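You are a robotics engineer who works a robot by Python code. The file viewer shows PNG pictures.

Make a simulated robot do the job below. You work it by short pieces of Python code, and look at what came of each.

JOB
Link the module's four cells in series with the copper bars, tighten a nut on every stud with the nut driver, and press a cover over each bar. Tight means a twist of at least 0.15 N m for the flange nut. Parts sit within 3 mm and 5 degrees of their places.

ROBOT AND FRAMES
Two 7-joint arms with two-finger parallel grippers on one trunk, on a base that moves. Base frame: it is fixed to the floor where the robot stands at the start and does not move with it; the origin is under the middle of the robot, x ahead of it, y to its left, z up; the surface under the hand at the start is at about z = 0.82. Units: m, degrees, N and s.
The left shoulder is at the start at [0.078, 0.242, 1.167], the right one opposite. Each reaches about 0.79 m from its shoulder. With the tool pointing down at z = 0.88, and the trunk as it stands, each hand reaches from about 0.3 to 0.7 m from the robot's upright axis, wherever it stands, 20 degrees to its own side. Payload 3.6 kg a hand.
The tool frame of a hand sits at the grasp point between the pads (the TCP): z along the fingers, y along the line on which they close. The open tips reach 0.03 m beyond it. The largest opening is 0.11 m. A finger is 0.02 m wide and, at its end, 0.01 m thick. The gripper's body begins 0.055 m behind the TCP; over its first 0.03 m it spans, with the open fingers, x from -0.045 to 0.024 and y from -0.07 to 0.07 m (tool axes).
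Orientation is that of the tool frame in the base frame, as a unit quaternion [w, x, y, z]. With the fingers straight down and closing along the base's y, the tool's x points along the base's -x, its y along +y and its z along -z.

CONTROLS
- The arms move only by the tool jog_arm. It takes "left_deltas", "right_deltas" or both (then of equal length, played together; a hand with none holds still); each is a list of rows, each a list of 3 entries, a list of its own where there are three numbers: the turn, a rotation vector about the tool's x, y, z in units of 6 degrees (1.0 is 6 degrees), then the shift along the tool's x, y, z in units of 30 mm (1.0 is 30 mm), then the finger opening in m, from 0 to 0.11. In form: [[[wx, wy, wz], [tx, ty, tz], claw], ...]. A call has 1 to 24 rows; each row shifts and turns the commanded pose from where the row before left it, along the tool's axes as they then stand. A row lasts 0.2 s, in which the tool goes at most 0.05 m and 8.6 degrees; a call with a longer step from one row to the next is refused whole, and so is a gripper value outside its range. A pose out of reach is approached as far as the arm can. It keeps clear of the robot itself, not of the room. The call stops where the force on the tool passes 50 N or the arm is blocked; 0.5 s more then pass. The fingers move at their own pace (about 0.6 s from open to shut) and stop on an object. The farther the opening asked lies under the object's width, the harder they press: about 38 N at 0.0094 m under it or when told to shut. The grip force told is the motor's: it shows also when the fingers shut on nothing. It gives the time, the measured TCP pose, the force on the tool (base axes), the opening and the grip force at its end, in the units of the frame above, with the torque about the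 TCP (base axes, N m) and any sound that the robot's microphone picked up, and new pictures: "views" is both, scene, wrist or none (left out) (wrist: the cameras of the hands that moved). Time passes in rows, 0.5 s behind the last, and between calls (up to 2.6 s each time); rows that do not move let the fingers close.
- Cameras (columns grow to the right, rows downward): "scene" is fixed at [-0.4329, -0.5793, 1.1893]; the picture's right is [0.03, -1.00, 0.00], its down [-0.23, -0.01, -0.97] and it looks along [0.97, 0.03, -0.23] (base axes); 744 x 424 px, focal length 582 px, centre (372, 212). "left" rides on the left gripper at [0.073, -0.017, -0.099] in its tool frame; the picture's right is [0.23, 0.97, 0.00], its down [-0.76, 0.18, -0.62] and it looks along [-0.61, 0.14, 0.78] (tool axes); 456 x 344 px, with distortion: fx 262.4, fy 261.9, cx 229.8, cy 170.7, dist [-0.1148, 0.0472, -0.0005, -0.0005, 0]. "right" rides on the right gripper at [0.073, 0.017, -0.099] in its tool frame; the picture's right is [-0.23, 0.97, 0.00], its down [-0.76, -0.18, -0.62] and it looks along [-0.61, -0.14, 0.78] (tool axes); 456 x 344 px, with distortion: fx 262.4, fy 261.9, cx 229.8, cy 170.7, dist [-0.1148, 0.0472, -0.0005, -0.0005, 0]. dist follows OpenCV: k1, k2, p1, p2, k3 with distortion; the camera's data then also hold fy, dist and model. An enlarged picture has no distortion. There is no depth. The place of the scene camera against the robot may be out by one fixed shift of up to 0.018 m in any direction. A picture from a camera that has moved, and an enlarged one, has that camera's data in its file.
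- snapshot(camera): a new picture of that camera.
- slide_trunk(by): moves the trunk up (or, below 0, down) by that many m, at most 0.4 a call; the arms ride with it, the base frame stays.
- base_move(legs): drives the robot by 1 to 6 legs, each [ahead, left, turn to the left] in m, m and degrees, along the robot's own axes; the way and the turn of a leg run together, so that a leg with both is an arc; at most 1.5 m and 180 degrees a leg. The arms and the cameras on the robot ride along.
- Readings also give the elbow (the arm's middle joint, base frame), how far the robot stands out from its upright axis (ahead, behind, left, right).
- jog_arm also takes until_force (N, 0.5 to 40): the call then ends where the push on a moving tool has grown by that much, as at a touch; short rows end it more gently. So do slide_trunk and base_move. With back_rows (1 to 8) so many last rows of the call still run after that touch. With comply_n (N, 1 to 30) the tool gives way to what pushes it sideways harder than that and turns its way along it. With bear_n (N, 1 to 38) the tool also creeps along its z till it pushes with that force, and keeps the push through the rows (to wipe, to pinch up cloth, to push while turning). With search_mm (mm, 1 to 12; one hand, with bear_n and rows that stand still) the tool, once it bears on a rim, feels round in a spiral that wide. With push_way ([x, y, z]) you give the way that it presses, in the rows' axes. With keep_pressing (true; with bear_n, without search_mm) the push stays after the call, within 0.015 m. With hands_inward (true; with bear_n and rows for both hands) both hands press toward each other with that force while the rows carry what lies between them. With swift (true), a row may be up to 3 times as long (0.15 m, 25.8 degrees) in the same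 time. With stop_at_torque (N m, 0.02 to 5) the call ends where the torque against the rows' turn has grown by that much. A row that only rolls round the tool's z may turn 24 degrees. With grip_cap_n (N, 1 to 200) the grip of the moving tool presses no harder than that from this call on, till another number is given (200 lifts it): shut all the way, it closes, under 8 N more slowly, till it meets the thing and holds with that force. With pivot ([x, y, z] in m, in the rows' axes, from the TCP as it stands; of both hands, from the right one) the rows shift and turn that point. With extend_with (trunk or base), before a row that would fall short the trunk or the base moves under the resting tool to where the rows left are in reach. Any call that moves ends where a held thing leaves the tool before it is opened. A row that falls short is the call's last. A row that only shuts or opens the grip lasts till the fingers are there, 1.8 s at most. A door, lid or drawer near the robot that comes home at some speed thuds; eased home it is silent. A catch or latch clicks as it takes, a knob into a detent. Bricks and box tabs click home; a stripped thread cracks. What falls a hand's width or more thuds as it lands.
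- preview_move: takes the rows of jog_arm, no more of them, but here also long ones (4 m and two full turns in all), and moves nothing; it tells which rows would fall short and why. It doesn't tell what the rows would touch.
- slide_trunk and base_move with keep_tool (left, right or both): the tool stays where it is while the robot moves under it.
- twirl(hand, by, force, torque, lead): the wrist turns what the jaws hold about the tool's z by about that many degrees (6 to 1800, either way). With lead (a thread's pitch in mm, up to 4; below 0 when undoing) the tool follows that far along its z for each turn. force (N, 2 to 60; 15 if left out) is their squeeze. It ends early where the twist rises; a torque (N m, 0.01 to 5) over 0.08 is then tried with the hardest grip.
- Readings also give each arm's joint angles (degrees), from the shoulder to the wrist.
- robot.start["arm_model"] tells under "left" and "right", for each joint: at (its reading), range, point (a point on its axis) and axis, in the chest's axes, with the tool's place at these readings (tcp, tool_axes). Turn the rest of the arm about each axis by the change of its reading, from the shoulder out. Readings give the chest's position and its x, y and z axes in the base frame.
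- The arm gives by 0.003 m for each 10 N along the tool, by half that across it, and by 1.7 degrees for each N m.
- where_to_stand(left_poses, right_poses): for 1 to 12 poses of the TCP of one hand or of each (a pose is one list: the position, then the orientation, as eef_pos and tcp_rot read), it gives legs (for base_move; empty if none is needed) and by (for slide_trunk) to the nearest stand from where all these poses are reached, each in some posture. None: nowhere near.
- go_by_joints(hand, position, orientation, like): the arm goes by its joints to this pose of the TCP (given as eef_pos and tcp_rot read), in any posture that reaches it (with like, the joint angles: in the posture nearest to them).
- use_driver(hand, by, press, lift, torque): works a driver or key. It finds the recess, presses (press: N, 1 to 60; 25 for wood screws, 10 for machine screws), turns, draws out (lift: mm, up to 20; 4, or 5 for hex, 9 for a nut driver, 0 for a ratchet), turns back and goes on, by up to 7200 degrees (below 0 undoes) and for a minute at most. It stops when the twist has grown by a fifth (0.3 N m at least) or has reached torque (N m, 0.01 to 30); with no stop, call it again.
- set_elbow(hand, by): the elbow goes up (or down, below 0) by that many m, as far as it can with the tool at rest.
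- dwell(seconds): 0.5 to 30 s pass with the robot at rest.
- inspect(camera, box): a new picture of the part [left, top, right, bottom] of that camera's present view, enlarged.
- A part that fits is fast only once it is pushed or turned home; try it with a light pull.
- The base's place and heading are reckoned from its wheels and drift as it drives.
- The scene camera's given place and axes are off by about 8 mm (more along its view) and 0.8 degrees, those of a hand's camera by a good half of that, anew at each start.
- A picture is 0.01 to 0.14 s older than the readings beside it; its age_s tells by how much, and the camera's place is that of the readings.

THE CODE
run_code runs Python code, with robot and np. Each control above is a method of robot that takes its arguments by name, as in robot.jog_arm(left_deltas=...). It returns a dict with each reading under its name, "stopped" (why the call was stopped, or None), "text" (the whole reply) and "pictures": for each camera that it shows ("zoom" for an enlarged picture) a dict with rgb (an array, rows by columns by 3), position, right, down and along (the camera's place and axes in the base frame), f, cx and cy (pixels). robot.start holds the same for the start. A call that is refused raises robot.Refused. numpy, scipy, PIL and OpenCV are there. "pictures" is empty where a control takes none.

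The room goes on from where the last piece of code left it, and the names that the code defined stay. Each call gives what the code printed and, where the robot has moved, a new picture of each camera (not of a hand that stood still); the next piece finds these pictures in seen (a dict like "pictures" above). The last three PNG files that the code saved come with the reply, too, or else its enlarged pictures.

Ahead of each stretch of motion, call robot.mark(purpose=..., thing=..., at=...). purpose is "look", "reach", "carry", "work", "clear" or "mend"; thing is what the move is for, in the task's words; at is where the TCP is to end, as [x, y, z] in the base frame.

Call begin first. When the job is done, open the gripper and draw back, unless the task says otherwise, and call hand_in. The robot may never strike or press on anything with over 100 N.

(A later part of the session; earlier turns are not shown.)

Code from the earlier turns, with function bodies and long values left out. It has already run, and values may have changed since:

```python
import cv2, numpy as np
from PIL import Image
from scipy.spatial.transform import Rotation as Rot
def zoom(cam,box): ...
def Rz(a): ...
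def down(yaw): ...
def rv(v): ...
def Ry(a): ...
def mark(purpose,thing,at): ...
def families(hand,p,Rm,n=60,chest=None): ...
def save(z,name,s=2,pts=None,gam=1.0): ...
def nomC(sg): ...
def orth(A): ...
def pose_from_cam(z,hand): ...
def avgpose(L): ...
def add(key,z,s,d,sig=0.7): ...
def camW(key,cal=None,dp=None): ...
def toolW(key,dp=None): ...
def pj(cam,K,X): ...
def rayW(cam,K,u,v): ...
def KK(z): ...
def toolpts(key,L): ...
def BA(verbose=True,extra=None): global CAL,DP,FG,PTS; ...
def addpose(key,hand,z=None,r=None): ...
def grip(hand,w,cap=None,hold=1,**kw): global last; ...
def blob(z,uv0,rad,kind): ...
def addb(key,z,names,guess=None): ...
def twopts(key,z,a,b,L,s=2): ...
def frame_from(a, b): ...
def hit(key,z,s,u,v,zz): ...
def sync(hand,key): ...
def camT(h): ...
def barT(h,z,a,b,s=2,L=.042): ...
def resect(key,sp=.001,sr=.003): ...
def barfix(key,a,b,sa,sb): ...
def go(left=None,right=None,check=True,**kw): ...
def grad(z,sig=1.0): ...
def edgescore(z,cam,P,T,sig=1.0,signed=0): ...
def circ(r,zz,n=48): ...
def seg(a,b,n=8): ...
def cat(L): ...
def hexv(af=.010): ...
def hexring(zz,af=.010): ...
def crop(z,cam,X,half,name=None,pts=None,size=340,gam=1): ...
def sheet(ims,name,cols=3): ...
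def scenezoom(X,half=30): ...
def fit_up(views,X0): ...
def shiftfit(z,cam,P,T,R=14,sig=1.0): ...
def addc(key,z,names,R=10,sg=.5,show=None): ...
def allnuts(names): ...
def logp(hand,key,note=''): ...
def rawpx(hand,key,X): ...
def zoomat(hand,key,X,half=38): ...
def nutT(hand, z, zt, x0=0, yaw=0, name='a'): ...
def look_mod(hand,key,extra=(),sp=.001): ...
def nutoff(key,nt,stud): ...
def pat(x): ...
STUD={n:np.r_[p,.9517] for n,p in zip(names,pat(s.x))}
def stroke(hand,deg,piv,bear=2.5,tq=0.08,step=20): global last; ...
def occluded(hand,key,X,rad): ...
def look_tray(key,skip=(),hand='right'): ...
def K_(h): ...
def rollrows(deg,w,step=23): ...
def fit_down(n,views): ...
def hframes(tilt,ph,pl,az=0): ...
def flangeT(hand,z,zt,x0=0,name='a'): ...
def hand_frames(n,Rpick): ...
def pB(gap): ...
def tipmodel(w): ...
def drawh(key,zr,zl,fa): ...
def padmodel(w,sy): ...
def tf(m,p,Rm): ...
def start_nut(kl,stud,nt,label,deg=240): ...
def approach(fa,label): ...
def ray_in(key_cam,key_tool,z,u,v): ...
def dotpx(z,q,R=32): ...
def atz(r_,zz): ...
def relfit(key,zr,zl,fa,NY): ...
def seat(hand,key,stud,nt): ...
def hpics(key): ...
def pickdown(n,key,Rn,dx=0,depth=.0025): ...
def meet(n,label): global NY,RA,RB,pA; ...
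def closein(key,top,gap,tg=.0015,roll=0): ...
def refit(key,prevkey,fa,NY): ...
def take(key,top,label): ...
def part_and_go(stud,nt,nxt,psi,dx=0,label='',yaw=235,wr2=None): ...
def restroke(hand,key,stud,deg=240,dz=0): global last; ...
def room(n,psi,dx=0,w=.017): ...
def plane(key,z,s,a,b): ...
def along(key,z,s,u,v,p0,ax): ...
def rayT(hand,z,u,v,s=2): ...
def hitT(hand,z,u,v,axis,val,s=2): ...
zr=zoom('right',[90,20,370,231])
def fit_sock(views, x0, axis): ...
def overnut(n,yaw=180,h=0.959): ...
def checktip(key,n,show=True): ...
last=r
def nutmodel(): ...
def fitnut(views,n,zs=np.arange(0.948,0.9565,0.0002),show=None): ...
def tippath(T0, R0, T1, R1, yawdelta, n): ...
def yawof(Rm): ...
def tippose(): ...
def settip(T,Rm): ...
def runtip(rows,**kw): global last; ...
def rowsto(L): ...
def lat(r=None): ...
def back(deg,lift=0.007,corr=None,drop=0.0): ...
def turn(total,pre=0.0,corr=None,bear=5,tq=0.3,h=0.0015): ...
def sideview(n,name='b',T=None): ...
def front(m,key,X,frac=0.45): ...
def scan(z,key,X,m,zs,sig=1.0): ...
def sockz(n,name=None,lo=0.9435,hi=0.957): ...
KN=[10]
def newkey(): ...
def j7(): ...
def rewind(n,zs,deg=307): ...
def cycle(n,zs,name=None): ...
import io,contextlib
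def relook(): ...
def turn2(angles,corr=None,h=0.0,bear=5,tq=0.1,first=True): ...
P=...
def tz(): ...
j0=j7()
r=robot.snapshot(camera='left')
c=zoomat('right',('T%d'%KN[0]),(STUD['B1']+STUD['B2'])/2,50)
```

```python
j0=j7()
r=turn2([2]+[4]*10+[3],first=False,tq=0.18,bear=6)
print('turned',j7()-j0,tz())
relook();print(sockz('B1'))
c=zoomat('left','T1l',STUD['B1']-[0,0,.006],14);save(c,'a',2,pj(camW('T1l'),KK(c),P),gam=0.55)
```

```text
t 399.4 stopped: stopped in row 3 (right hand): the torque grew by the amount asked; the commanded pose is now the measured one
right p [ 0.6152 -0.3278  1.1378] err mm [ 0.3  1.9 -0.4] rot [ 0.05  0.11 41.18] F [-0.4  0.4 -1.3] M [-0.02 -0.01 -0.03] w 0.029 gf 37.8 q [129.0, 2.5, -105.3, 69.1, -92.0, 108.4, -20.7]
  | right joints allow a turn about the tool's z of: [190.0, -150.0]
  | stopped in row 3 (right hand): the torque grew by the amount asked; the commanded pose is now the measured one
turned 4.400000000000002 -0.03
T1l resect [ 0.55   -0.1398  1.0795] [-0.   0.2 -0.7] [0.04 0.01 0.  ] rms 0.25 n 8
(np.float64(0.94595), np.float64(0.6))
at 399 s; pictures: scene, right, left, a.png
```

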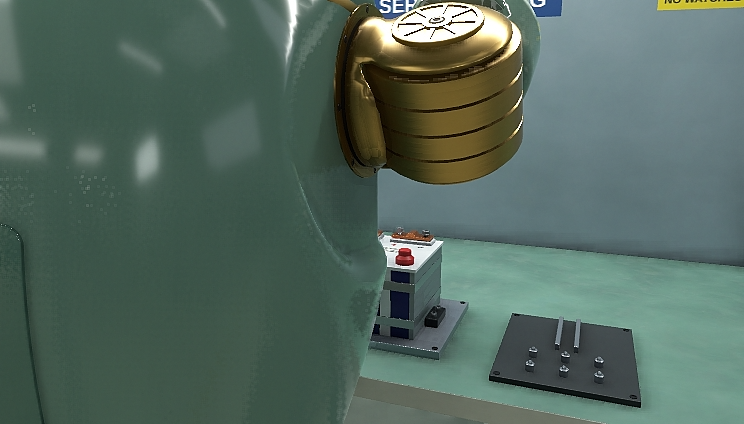

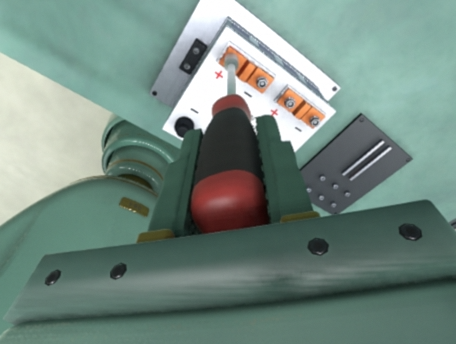

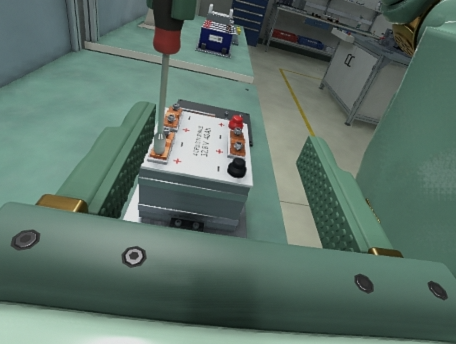

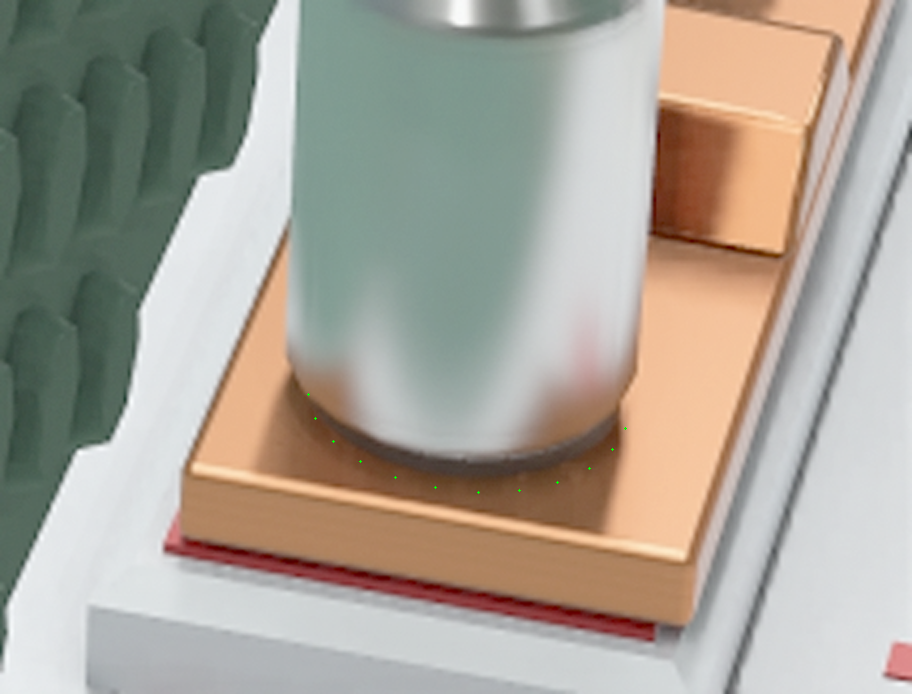

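```python
j0=j7()
r=turn2([0,1.5]+[3]*20,first=False,tq=0.3,bear=6)
print('turned',j7()-j0,tz())
relook();print(sockz('B1'))
c=zoomat('left','T1l',STUD['B1']-[0,0,.006],14);save(c,'a',2,pj(camW('T1l'),KK(c),P),gam=0.55)
```

```text
t 400.9 stopped: stopped in row 6 (right hand): the torque grew by the amount asked; the commanded pose is now the measured one
right p [ 0.616  -0.3281  1.1394] err mm [0.9 0.1 1.6] rot [ 0.4   0.55 55.38] F [-0.4  0.8 -1.8] M [ 0.01  0.06 -0.03] w 0.029 gf 37.8 q [129.0, 2.2, -105.5, 68.6, -92.0, 108.8, -14.9]
  | right joints allow a turn about the tool's z of: [190.0, -150.0]
  | stopped in row 6 (right hand): the torque grew by the amount asked; the commanded pose is now the measured one
turned 5.799999999999999 -0.03
T1l resect [ 0.5498 -0.1399  1.0796] [-0.4  0.  -0.5] [0.02 0.01 0.02] rms 0.23 n 8
(np.float64(0.9459), np.float64(0.61))
at 401 s; pictures: scene, right, left, a.png
```

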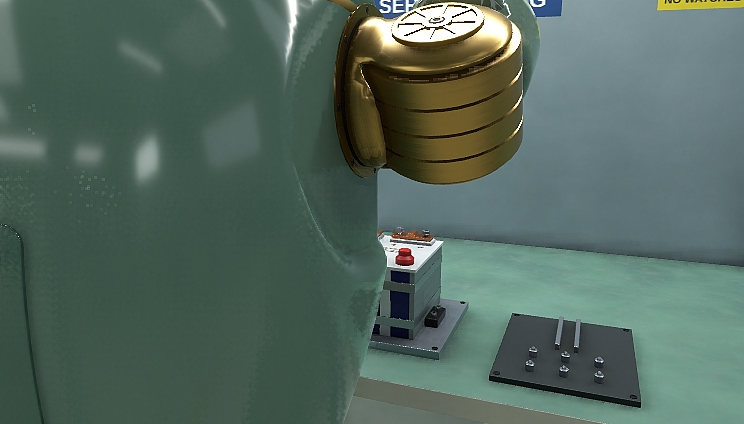

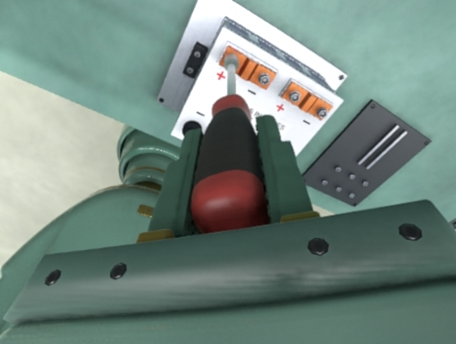

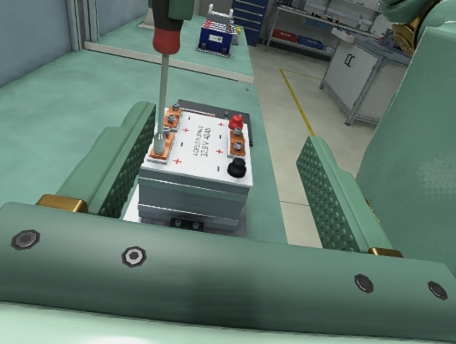

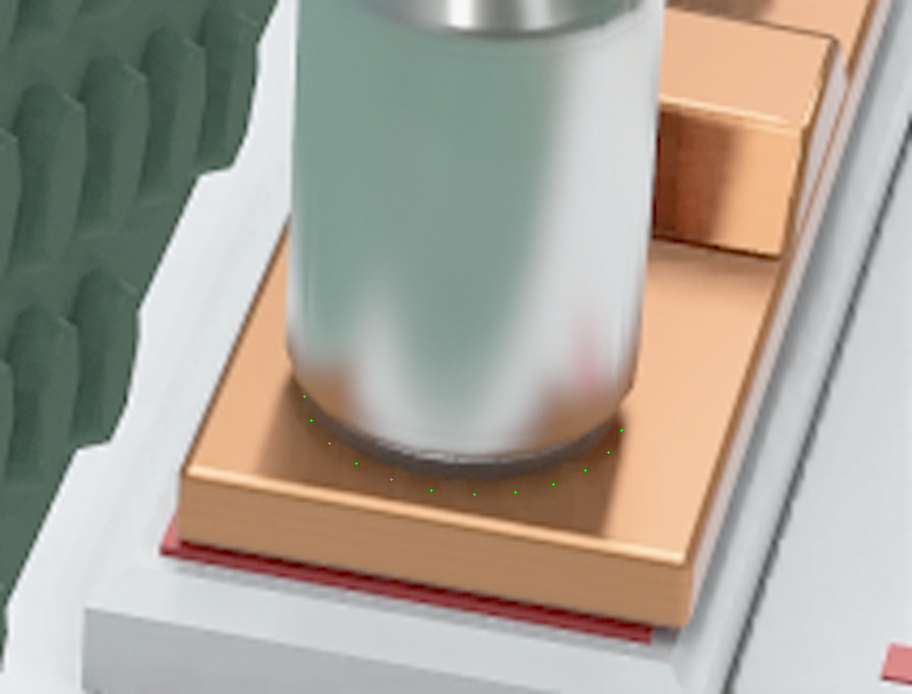

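```python
j0=j7()
r=turn2([0,1,1,1,0,0],first=False,tq=0.6,bear=6)
print('turned',j7()-j0,tz())
```

```text
t 402.7 stopped: None
right p [ 0.6148 -0.3269  1.1379] err mm [-1.1  1.2 -1.5] rot [-0.22 -0.51  0.22] F [ 0.6 -0.1  4.4] M [-0.02  0.03  0.16] w 0.029 gf 38.0 q [129.0, 2.3, -105.3, 69.1, -92.2, 108.5, -11.8]
  | right joints allow a turn about the tool's z of: [180.0, -160.0]
turned 3.0999999999999996 0.16
at 403 s; pictures: scene, left
```

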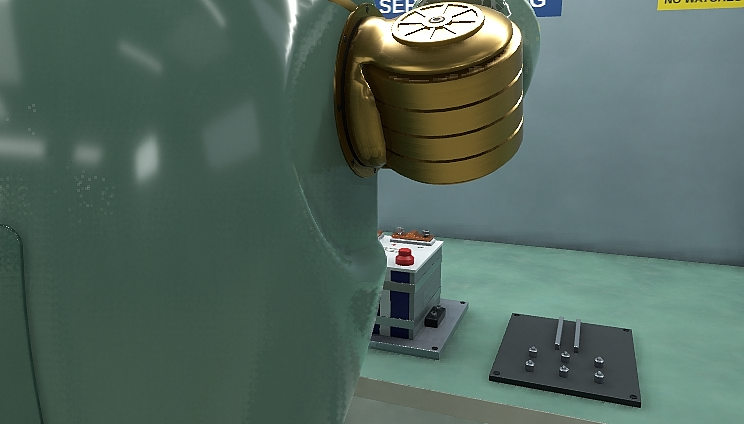

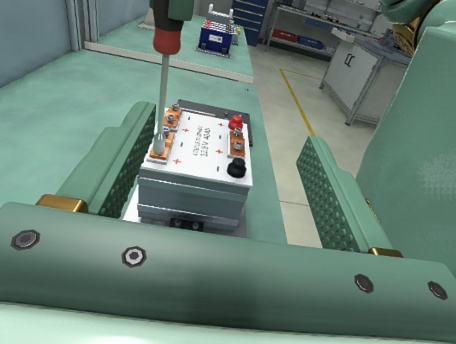

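```python
zr2=zoom('right',[90,20,370,231])
A=(255*(zr['rgb']/255.)**.6).astype(np.uint8);B=(255*(zr2['rgb']/255.)**.6).astype(np.uint8)
save(np.hstack([A[120:,130:330],B[120:,130:330]]),'a',3)
```

```text
at 403 s; pictures: a.png
```

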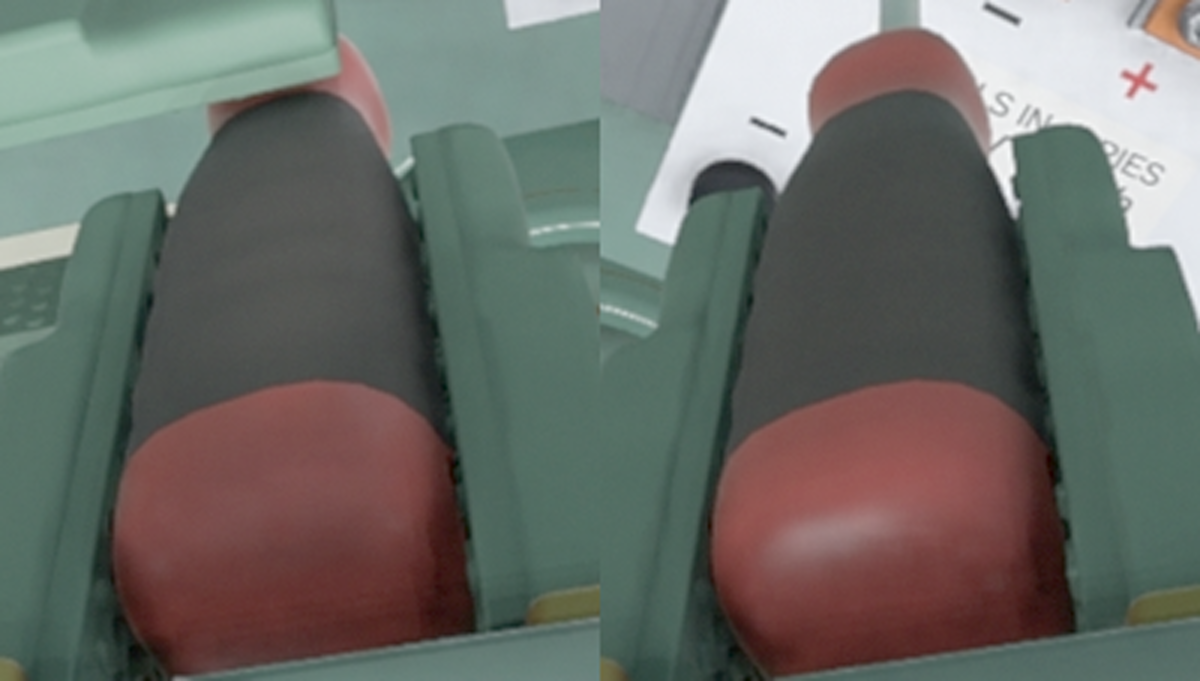

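```python
j0=j7()
r=turn2([1]+[2]*20,first=False,tq=0.3,bear=6)
print('turned',j7()-j0,tz())
relook();print(sockz('B1'))
c=zoomat('left','T1l',STUD['B1']-[0,0,.006],14);save(c,'a',2,pj(camW('T1l'),KK(c),P),gam=0.55)
```

```text
t 407.2 stopped: stopped in row 14 (right hand): the torque grew by the amount asked; the commanded pose is now the measured one
right p [ 0.6147 -0.3267  1.1379] err mm [-1.2  1.6 -1.5] rot [-0.04 -0.31 18.08] F [-1.   0.1 -1.7] M [ 0.03 -0.01  0.1 ] w 0.029 gf 37.7 q [129.0, 2.3, -105.2, 69.2, -92.4, 108.6, 11.5]
  | right joints allow a turn about the tool's z of: [160.0, -180.0]
  | stopped in row 14 (right hand): the torque grew by the amount asked; the commanded pose is now the measured one
turned 23.3 0.1
T1l resect [ 0.5499 -0.1399  1.0795] [-0.3  0.1 -0.6] [0.03 0.02 0.03] rms 0.23 n 8
(np.float64(0.9457), np.float64(0.59))
at 407 s; pictures: scene, right, left, a.png
```

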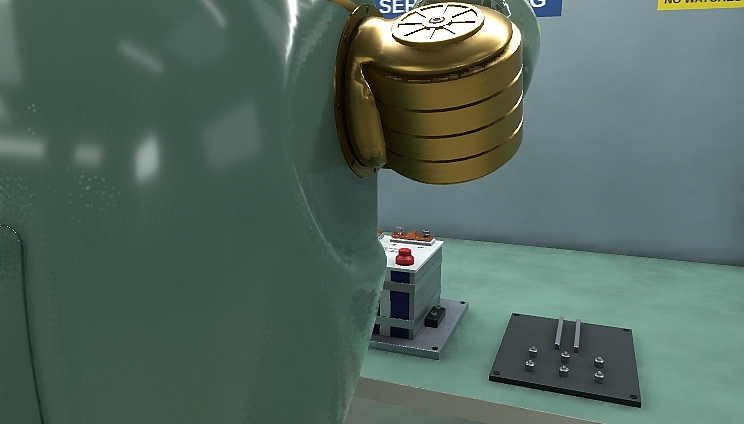

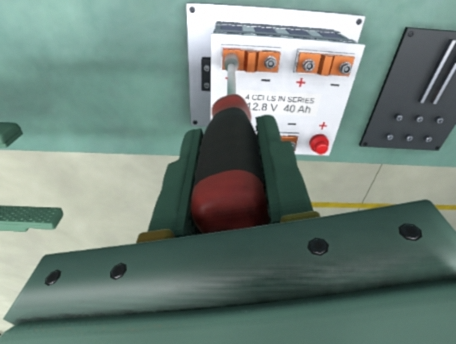

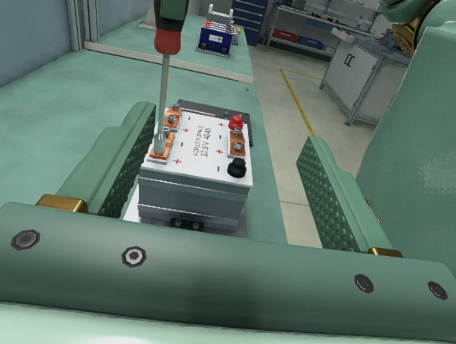

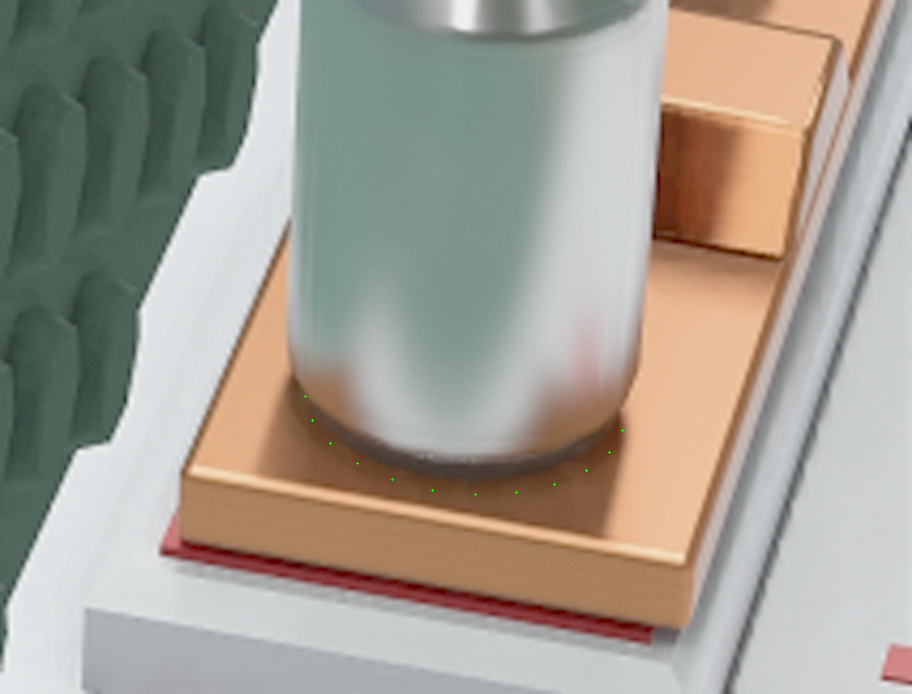

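```python
k=newkey();T=checktip(k,'B1',show=False)
NA={}
ims=[]
for n in ['B2','B3','B4','F-','F+']:
    views=[]
    a=zoomat('right',k,STUD[n],20)
    if a is not None and n[0]=='B':views.append((k,a))
    b=zoomat('left','T1l',STUD[n],20)
    if n!='B2':views.append(('T1l',b))
    NA[n]=fitnut(views,n,zs=np.arange(0.9528,0.9552,0.0002),show='tmp');print(n,NA[n])
    im=np.array(Image.open('tmp.png'));ims.append(im)
Image.fromarray(np.vstack([np.hstack([ims[1],ims[0]]),np.hstack([ims[2],ims[3]])])).save('a.png');Image.fromarray(ims[4]).save('b.png')
```

```text
T15 resect [ 0.6155 -0.3275  1.1379] [ 1.  -0.3  0.2] [-0.08 -0.06  0.01] rms 0.37 n 5
[('p1', [0.14, 0.05], 45), ('p3', [0.1, -0.05], 46), ('m2', [-0.01, 0.05], 26), ('m3', [-0.14, -0.01], 26), ('m4', [-0.08, -0.01], 27)]
T15 resect [ 0.6155 -0.3275  1.1379] [ 1.  -0.3  0.2] [-0.08 -0.06  0.01] rms 0.37 n 5
true-cmd [ 0.83 -0.76  0.03] read-true [-0.83  0.76 -0.03]
tip-stud mm [ 0.27  0.11 -5.97] tilt [-0.17 -0.5 ]
B2 (np.float64(0.9538), np.float64(43.5), np.float64(0.73))
B3 (np.float64(0.9538), np.float64(0.0), np.float64(1.51))
B4 (np.float64(0.9534), np.float64(30.0), np.float64(1.6))
F- (np.float64(0.9544), np.float64(30.0), np.float64(0.6))
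F+ (np.float64(0.9542), np.float64(24.0), np.float64(0.49))
at 407 s; pictures: tmp.png, a.png, b.png
```

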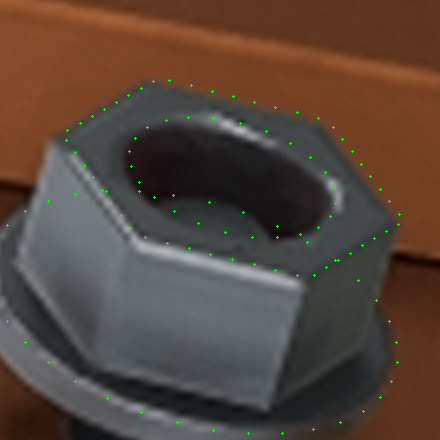

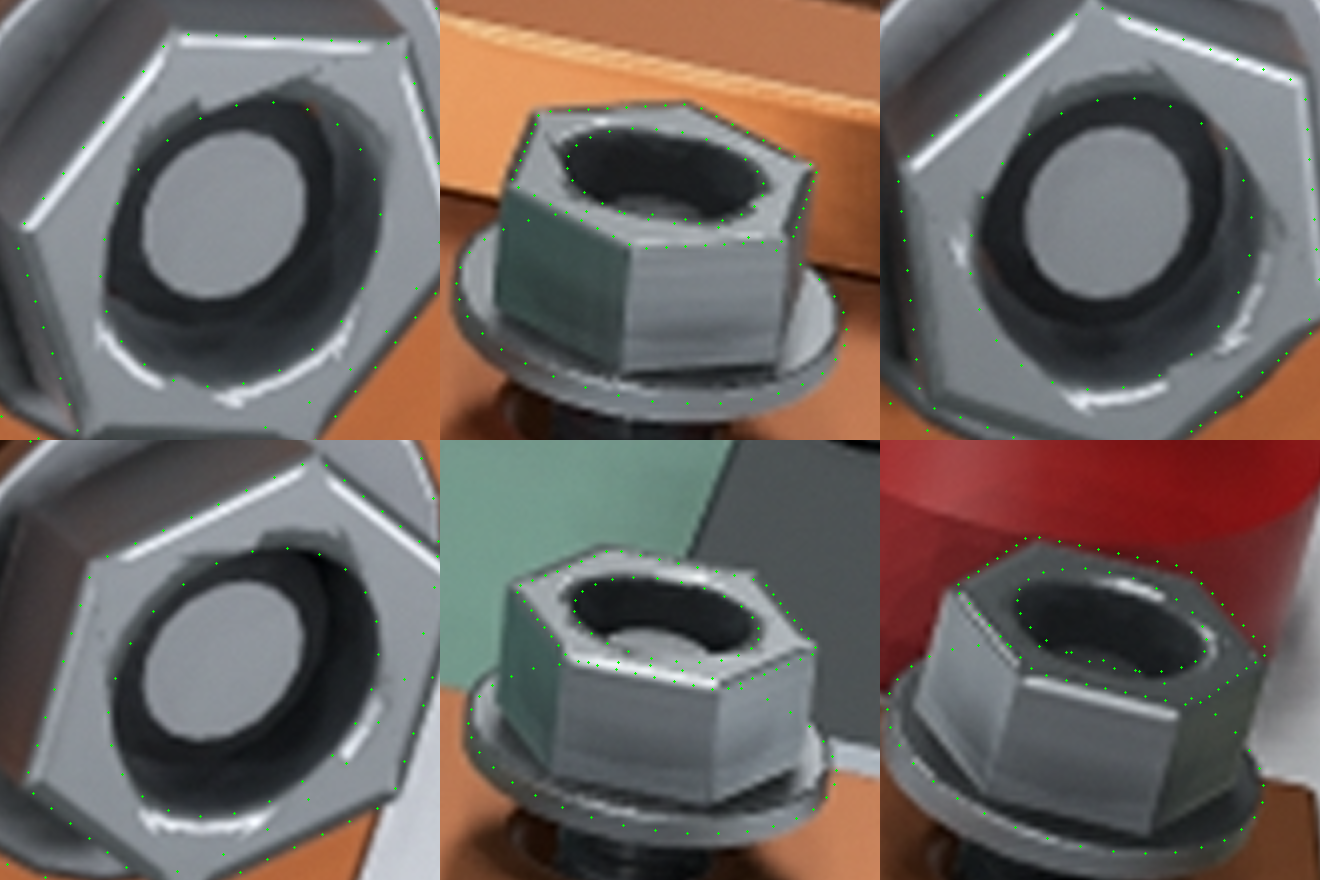

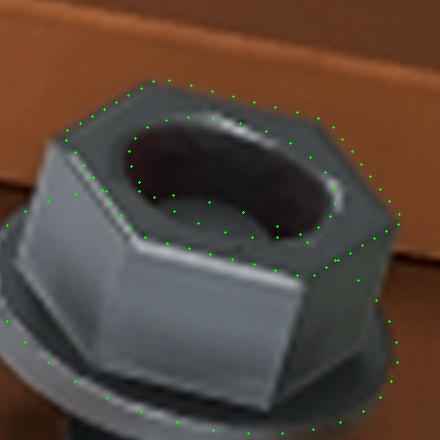

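```python
def hop(n,key,yaw,ztr=0.9605,zend=0.9572):
    sync('right',key);T0,R0=tippose();y0=yawof(R0)
    dy=(yaw-y0)
    T1=np.array([*STUD[n][:2],ztr]);dist=np.linalg.norm((T1-T0)[:2]);m=max(3,int(np.ceil(dist/0.025))+1)
    up=np.array([T0[0],T0[1],ztr]);L=[((T0+up)/2,R0),(up,R0)]
    w=np.minimum(np.minimum(np.arange(1,m+1),np.arange(m,0,-1)),2.);s=np.cumsum(w)/w.sum()
    e=Rot.from_matrix(down(y0)@R0.T).as_rotvec();d1=min(dy,8.0*m)
    for i,k_ in enumerate(s): L.append((up+(T1-up)*k_,Rz(d1*(i+1)/m)@rv(e*k_)@R0))
    rows=rowsto(L)
    if dy-d1>0.01: rows+=rollrows(-(dy-d1),0.0,step=23.5)
    rows+=[[[0,0,0],[0,0,(ztr-zend)/0.03],0.0]]
    mark('carry','nut driver to the nut on stud '+n,[T1[0],T1[1],zend+0.192])
    runtip(rows);relook()
    return checktip(newkey(),n,show=False)
def first(n,T,name='a'):
    zs=NA[n][0]-0.0045
    mark('work','nut on stud '+n,[*STUD[n][:2],0.9457+0.192])
    j0=j7();r=turn(min(330,164-j7()),corr=(STUD[n]-T)[:2]*0.8,tq=0.12,h=max(0.0,T[2]-zs-0.0062))
    relook();z2=sockz(n,name);print('>>> turned',j7()-j0,'expected',round(zs-(j7()-j0-7)/360e3,5),'socket z',z2,'lat',lat().round(2))
    return r,z2[0]
T=hop('B2',k,343.5)
print(j7())
assert np.hypot(*(T-STUD['B2'])[:2])<0.0025
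r,zs=first('B2',T)
b=zoomat('left','T1l',STUD['B1'],16);save(b,'b',2,gam=.7)
```

```text
t 410.0 stopped: None
right p [ 0.6122 -0.3712  1.149 ] err mm [-1.7 -0.4 -0.4] rot [ 0.12 -0.23 -0.13] F [-0.1  0.3 -0.9] M [ 0.01  0.   -0.04] w 0.029 gf 38.3 q [131.6, 9.9, -106.3, 76.4, -91.5, 107.7, -137.0]
  | right joints allow a turn about the tool's z of: [310.0, -30.0]
T1l resect [ 0.55   -0.14    1.0795] [-0.3 -0.  -0.5] [0.04 0.01 0.03] rms 0.22 n 8
T16 resect [ 0.6133 -0.371   1.1498] [0.3 0.  0.6] [-0.03 -0.01  0.07] rms 0.29 n 5
[('p1', [-0.01, 0.07], 45), ('p3', [0.07, -0.07], 46), ('p4', [0.04, -0.02], 45), ('m3', [-0.1, 0.01], 26), ('m4', [-0.02, 0.02], 26)]
T16 resect [ 0.6133 -0.371   1.1498] [0.3 0.  0.6] [-0.03 -0.01  0.07] rms 0.29 n 5
true-cmd [-0.57 -0.12  0.35] read-true [-1.14 -0.27 -0.76]
tip-stud mm [-0.1  -0.14  5.85] tilt [ 0.14 -0.01]
-137.0
t 414.5 stopped: None
right p [ 0.6129 -0.3698  1.1419] err mm [-0.8  1.3 -5.5] rot [-0.35 -0.08 -0.06] F [ 1.2 -0.5  3.8] M [-0.19  0.04 -0.02] w 0.029 gf 37.9 q [127.7, 10.6, -101.8, 76.9, -97.8, 111.0, 164.4]
  | right joints allow a turn about the tool's z of: [10.0, -330.0]
T1l resect [ 0.5497 -0.1401  1.0796] [-0.5 -0.  -0.5] [ 0.03  0.02 -0.01] rms 0.2 n 8
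>>> turned 301.4 expected 0.94848 socket z (np.float64(0.9485), np.float64(0.65)) lat [-0.21 -1.01]
at 415 s; pictures: scene, right, a.png, b.png
```

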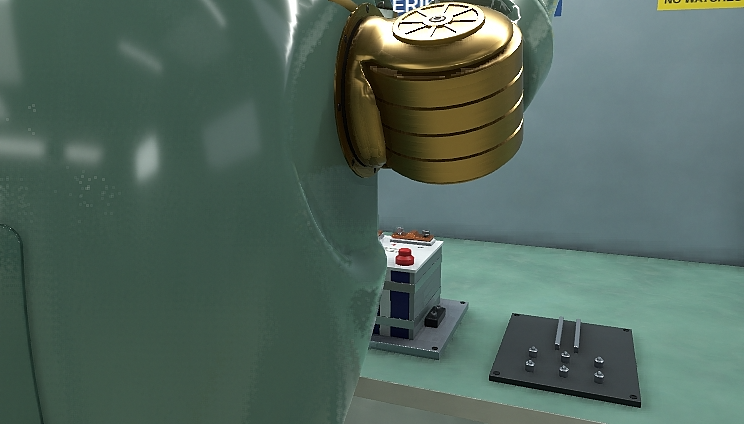

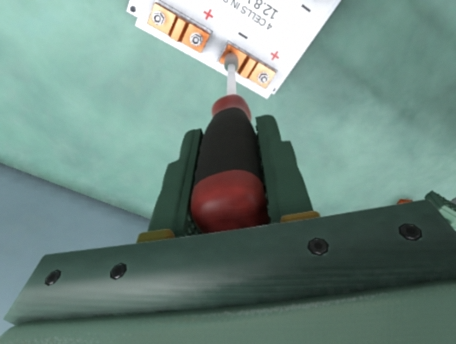

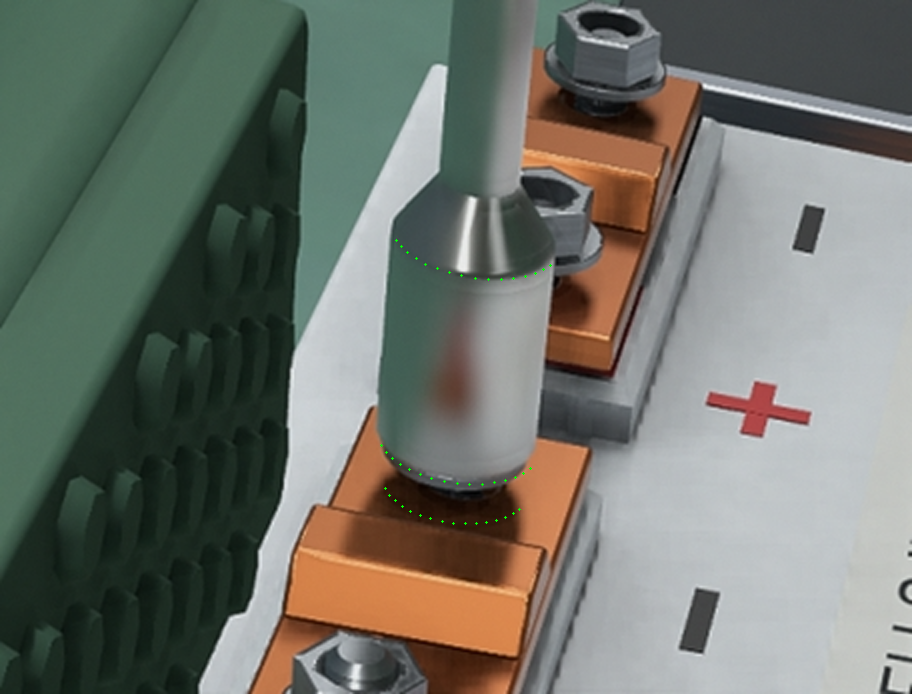

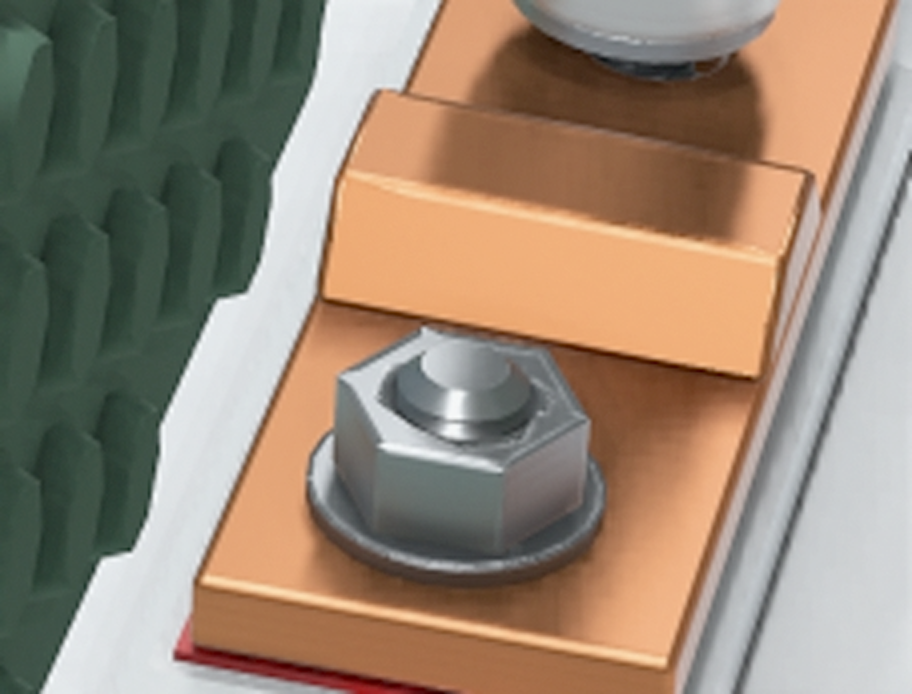

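```python
def quiet(f,*a,**k):
    with contextlib.redirect_stdout(io.StringIO()) as s:
        try: out=f(*a,**k)
        except BaseException as e:
            err=e;out=None
        else: err=None
    txt=s.getvalue()
    for l in txt.split('\n'):
        if l.startswith(('t ','tip-stud','right p')) or ('|' in l and 'joints allow' not in l and 'stopped in' not in l): print(l[:175])
    if err is not None: print(txt[-1500:]);raise err
    return out
def rundown(n,zs,nmax=5):
    for i in range(nmax):
        T=quiet(rewind,n,zs)
        assert np.hypot(*(T-STUD[n])[:2])<0.0025
        j0=j7()
        r=quiet(turn,min(310,164-j7()),corr=(STUD[n]-T)[:2]*0.8,tq=0.12,h=max(0.0,T[2]-zs-0.0062))
        quiet(relook);z2=sockz(n,'a');print('>>> turned',round(j7()-j0),'j7',j7(),'socket z',z2,'tz',tz())
        if r['stopped']: return 'twist',z2[0]
        if not(-0.0013<z2[0]-zs<-0.0003): return 'odd',z2[0]
        zs=z2[0]
    return 'more',zs
st,zs=rundown('B2',zs);print(st,zs)
```

```text
t 418.4 stopped: None
right p [ 0.6139 -0.3713  1.1456] err mm [ 0.3  0.7 -2.9] rot [0.21 0.25 0.11] F [ 0.3  0.4 -0.2] M [-0.03 -0.02  0.01] w 0.029 gf 37.8 q [131.0, 10.1, -106.1, 76.2, -91.6, 10
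tip-stud mm [-0.2  -0.46  3.32] tilt [-0.1   0.14]
t 422.9 stopped: None
right p [ 0.6143 -0.3707  1.1397] err mm [ 0.7  1.3 -8.5] rot [-0.21  0.14 -0.61] F [-0.1 -0.   3.3] M [0.04 0.   0.  ] w 0.029 gf 37.7 q [126.7, 10.7, -100.5, 76.6, -99.3, 11
>>> turned 308 j7 164.8 socket z (np.float64(0.94765), np.float64(0.65)) tz 0.0
t 426.8 stopped: None
right p [ 0.6145 -0.3703  1.1462] err mm [ 0.7  0.3 -1.5] rot [ 0.11  0.12 -0.01] F [-0.6  0.1 -0.6] M [-0.   -0.02 -0.01] w 0.029 gf 37.9 q [130.9, 9.9, -106.0, 76.0, -91.9, 
tip-stud mm [0.3  0.13 2.76] tilt [-0.05  0.05]
t 431.3 stopped: None
right p [ 0.6152 -0.3714  1.1405] err mm [ 1.8 -0.3 -6.5] rot [-0.02  0.26 -0.36] F [0.7 0.2 3.2] M [-0.01 -0.11  0.02] w 0.029 gf 37.9 q [126.2, 11.1, -99.9, 76.9, -100.0, 11
>>> turned 308 j7 164.8 socket z (np.float64(0.94685), np.float64(0.65)) tz 0.02
t 435.1 stopped: None
right p [ 0.6128 -0.3719  1.1447] err mm [-1.7 -0.9 -2.2] rot [ 0.24 -0.21  0.  ] F [-0.3 -0.2 -0.5] M [ 0.01 -0.01  0.01] w 0.029 gf 38.2 q [130.8, 10.4, -105.9, 76.8, -92.0,
tip-stud mm [-0.1  -1.22  1.77] tilt [0.06 0.06]
t 439.6 stopped: None
right p [ 0.612  -0.3704  1.139 ] err mm [-2.4 -0.1 -7.4] rot [-0.08 -0.31 -0.37] F [ 0.6 -0.1  4. ] M [-0.05 -0.02  0.02] w 0.029 gf 37.9 q [126.0, 11.4, -99.5, 77.7, -100.6,
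>>> turned 307 j7 165.0 socket z (np.float64(0.946), np.float64(0.64)) tz 0.02
t 443.5 stopped: None
right p [ 0.615  -0.371   1.1444] err mm [ 1.1  0.2 -1.6] rot [0.22 0.13 0.02] F [ 0.4 -0.8 -0.9] M [0.01 0.03 0.  ] w 0.029 gf 38.1 q [130.7, 10.1, -105.9, 76.3, -92.0, 107.7
tip-stud mm [ 0.27 -0.29  1.2 ] tilt [-0.06  0.09]
t 447.7 stopped: stopped in row 18 (right hand): the torque grew by the amount asked; the commanded pose is now the measured one
right p [ 0.6115 -0.372   1.1382] err mm [-2.1 -0.8 -7.1] rot [-0.12 -0.49 51.93] F [ 0.7 -0.1 -1.1] M [ 0.09 -0.05 -0.09] w 0.029 gf 38.2 q [127.1, 11.5, -101.0, 78.2, -98.5,
>>> turned 256 j7 113.3 socket z (np.float64(0.9454), np.float64(0.63)) tz -0.09
twist 0.9454
at 448 s; pictures: scene, right, left, a.png
```

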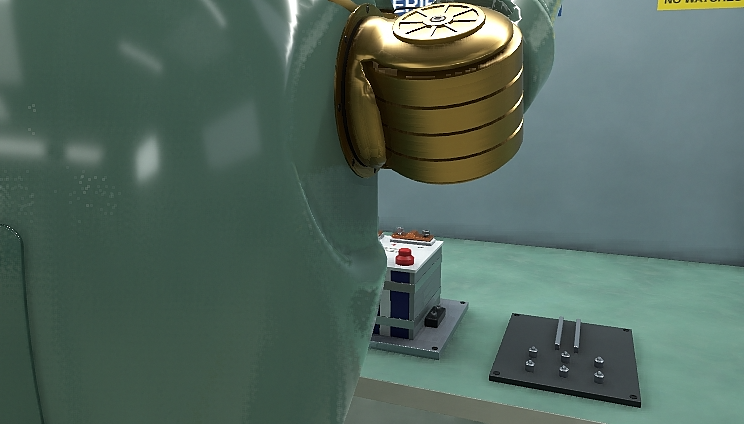

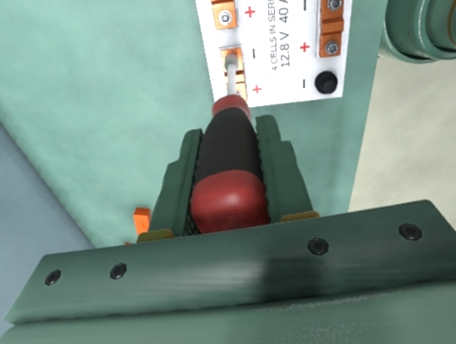

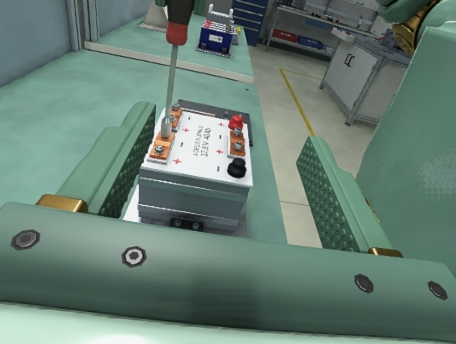

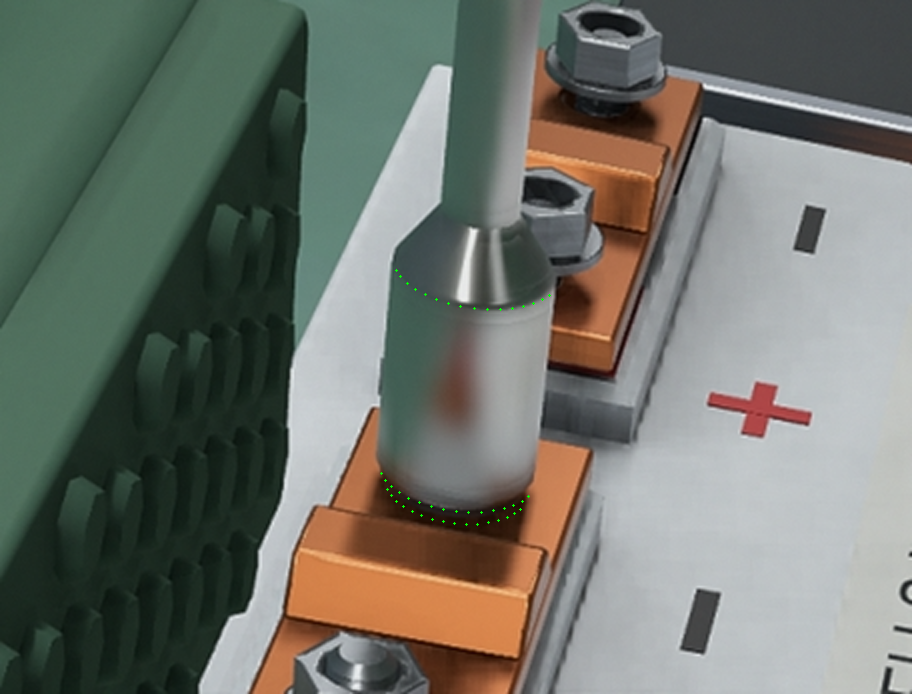

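```python
def finish(n,tq=0.35,step=3.0,maxdeg=None):
    room=166-j7();deg=min(room,step*22) if maxdeg is None else min(room,maxdeg,step*22)
    m=int(np.ceil(deg/step));j0=j7();t0=tz()
    r=quiet(turn2,[0]+[deg/m]*m,first=False,tq=tq,bear=6)
    quiet(relook);print('>>> finish turned',round(j7()-j0,1),'j7',j7(),'tz before/after',t0,tz(),'z',sockz(n,'a'))
    return r
r=finish('B2',tq=0.4)
```

```text
t 452.8 stopped: None
right p [ 0.6129 -0.3707  1.1375] err mm [ 1.6  0.9 -0.7] rot [-0.22  0.01  0.6 ] F [ 0.1 -0.8  5.1] M [-0.05  0.09  0.32] w 0.029 gf 37.6 q [125.8, 11.4, -99.1, 77.9, -101.1,
>>> finish turned 51.7 j7 165.0 tz before/after -0.09 0.32 z (np.float64(0.94535), np.float64(0.65))
at 453 s; pictures: scene, right, left, a.png
```

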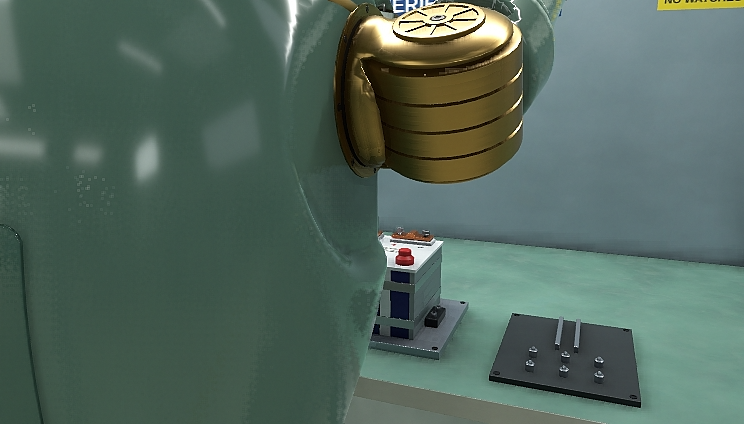

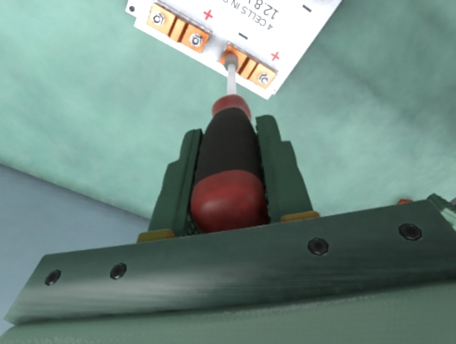

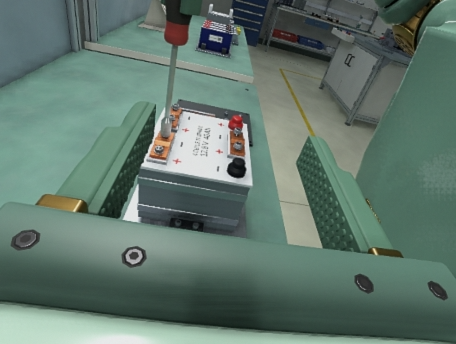

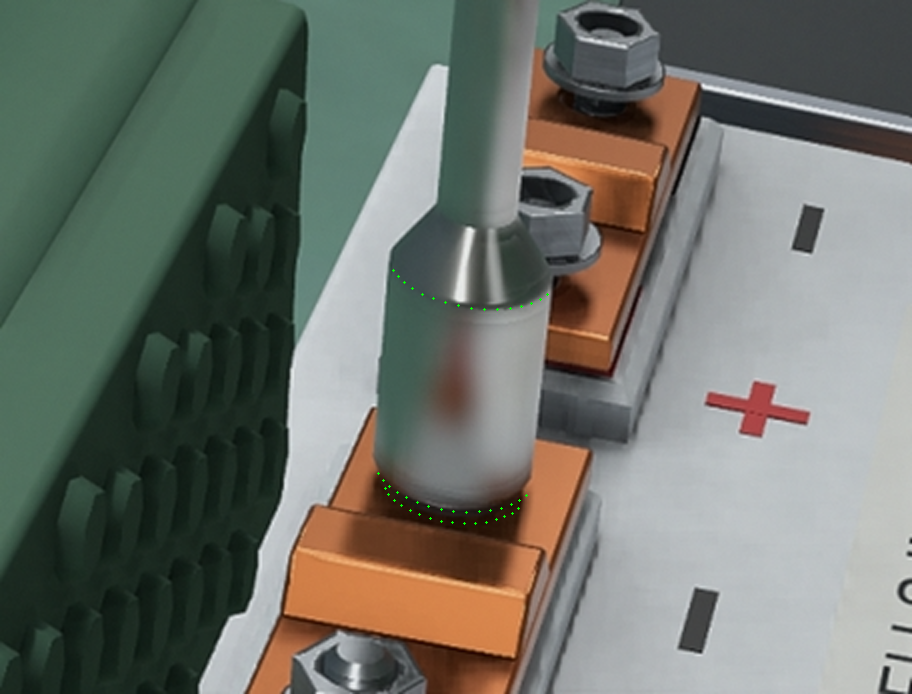

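```python
k=newkey();T=quiet(checktip,k,'B2',show=False)
b=zoomat('left','T1l',STUD['B1'],24)
f1=fitnut([('T1l',b)],'B1',zs=np.arange(0.9494,0.9508,0.0002),show='b');print(f1, toolW(k)[0], yawof(toolW(k)[1]))
```

```text
tip-stud mm [ 0.34 -0.68 -5.76] tilt [ 0.52 -0.04]
(np.float64(0.95), np.float64(30.0), np.float64(0.7)) [ 0.6122 -0.3717  1.1381] 42.3861138457317
at 453 s; pictures: b.png
```

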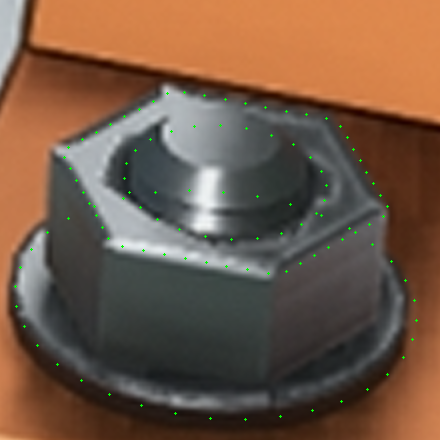

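```python
print('yaw at end of B1',yawof(toolW('T15')[1]))
def relax(deg=1.5):
    T,Rm=tippose();return [[[0,0,-deg/6],[0,0,0],0.0]]
def hop(n,key,yaw,ztr=0.9605,zend=0.9572):
    sync('right',key);T0,R0=tippose();y0=yawof(R0)
    if y0<30:y0+=360
    R1=Rz(2)@R0;y0+=2;dy=(yaw-y0)
    T1=np.array([*STUD[n][:2],ztr]);dist=np.linalg.norm((T1-T0)[:2]);m=max(3,int(np.ceil(dist/0.025))+1)
    c=np.r_[lat()*0.00115,0]
    up=np.array([T0[0],T0[1],ztr])+c;L=[(T0+c*.5+[0,0,.001],R1),((T0+up)/2+c*.5,R1),(up,R1)]
    w=np.minimum(np.minimum(np.arange(1,m+1),np.arange(m,0,-1)),2.);s=np.cumsum(w)/w.sum()
    e=Rot.from_matrix(down(y0)@R1.T).as_rotvec();d1=float(np.clip(dy,-8.0*m,8.0*m))
    for i,k_ in enumerate(s): L.append((up+(T1-up)*k_,Rz(d1*(i+1)/m)@rv(e*k_)@R1))
    rows=rowsto(L)
    if abs(dy-d1)>0.01: rows+=rollrows(-(dy-d1),0.0,step=23.5)
    rows+=[[[0,0,0],[0,0,(ztr-zend)/0.03],0.0]]
    mark('carry','nut driver to the nut on stud '+n,[T1[0],T1[1],zend+0.192])
    quiet(runtip,rows);quiet(relook)
    return quiet(checktip,newkey(),n,show=False)
T=hop('B1',k,210,ztr=0.958,zend=0.9545)
assert np.hypot(*(T-STUD['B1'])[:2])<0.0025
mark('work','nut on stud B1',[*STUD['B1'][:2],0.9457+0.192])
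j0=j7()
r=quiet(turn2,[0,1,2]+[3]*8,corr=(STUD['B1']-T)[:2]*0.8,h=max(0,T[2]-0.9522),tq=0.42,bear=6)
quiet(relook);print('turned',j7()-j0,tz(),sockz('B1','a'))
```

```text
yaw at end of B1 195.599316156932
t 456.1 stopped: None
right p [ 0.6152 -0.3284  1.1435] err mm [ 0.5  0.7 -3.2] rot [-0.09  0.21 -0.19] F [-0.6 -0.3 -0.6] M [-0.03  0.02 -0.01] w 0.029 gf 38.2 q [128.6, 2.8, -103.5, 69.0, -94.1, 
tip-stud mm [0.14 0.7  0.81] tilt [-0.09  0.02]
t 458.7 stopped: stopped in row 11 (right hand): the torque grew by the amount asked; the commanded pose is now the measured one
right p [ 0.6151 -0.3292  1.1377] err mm [ 0.6  0.7 -8.7] rot [ 0.16 -0.2  11.2 ] F [-0.2  0.2 -1.5] M [-0.02  0.08 -0.01] w 0.029 gf 38.0 q [127.9, 3.4, -103.1, 70.3, -94.6, 
turned 16.9 -0.01 (np.float64(0.9459), np.float64(0.63))
at 459 s; pictures: scene, right, left, a.png
```

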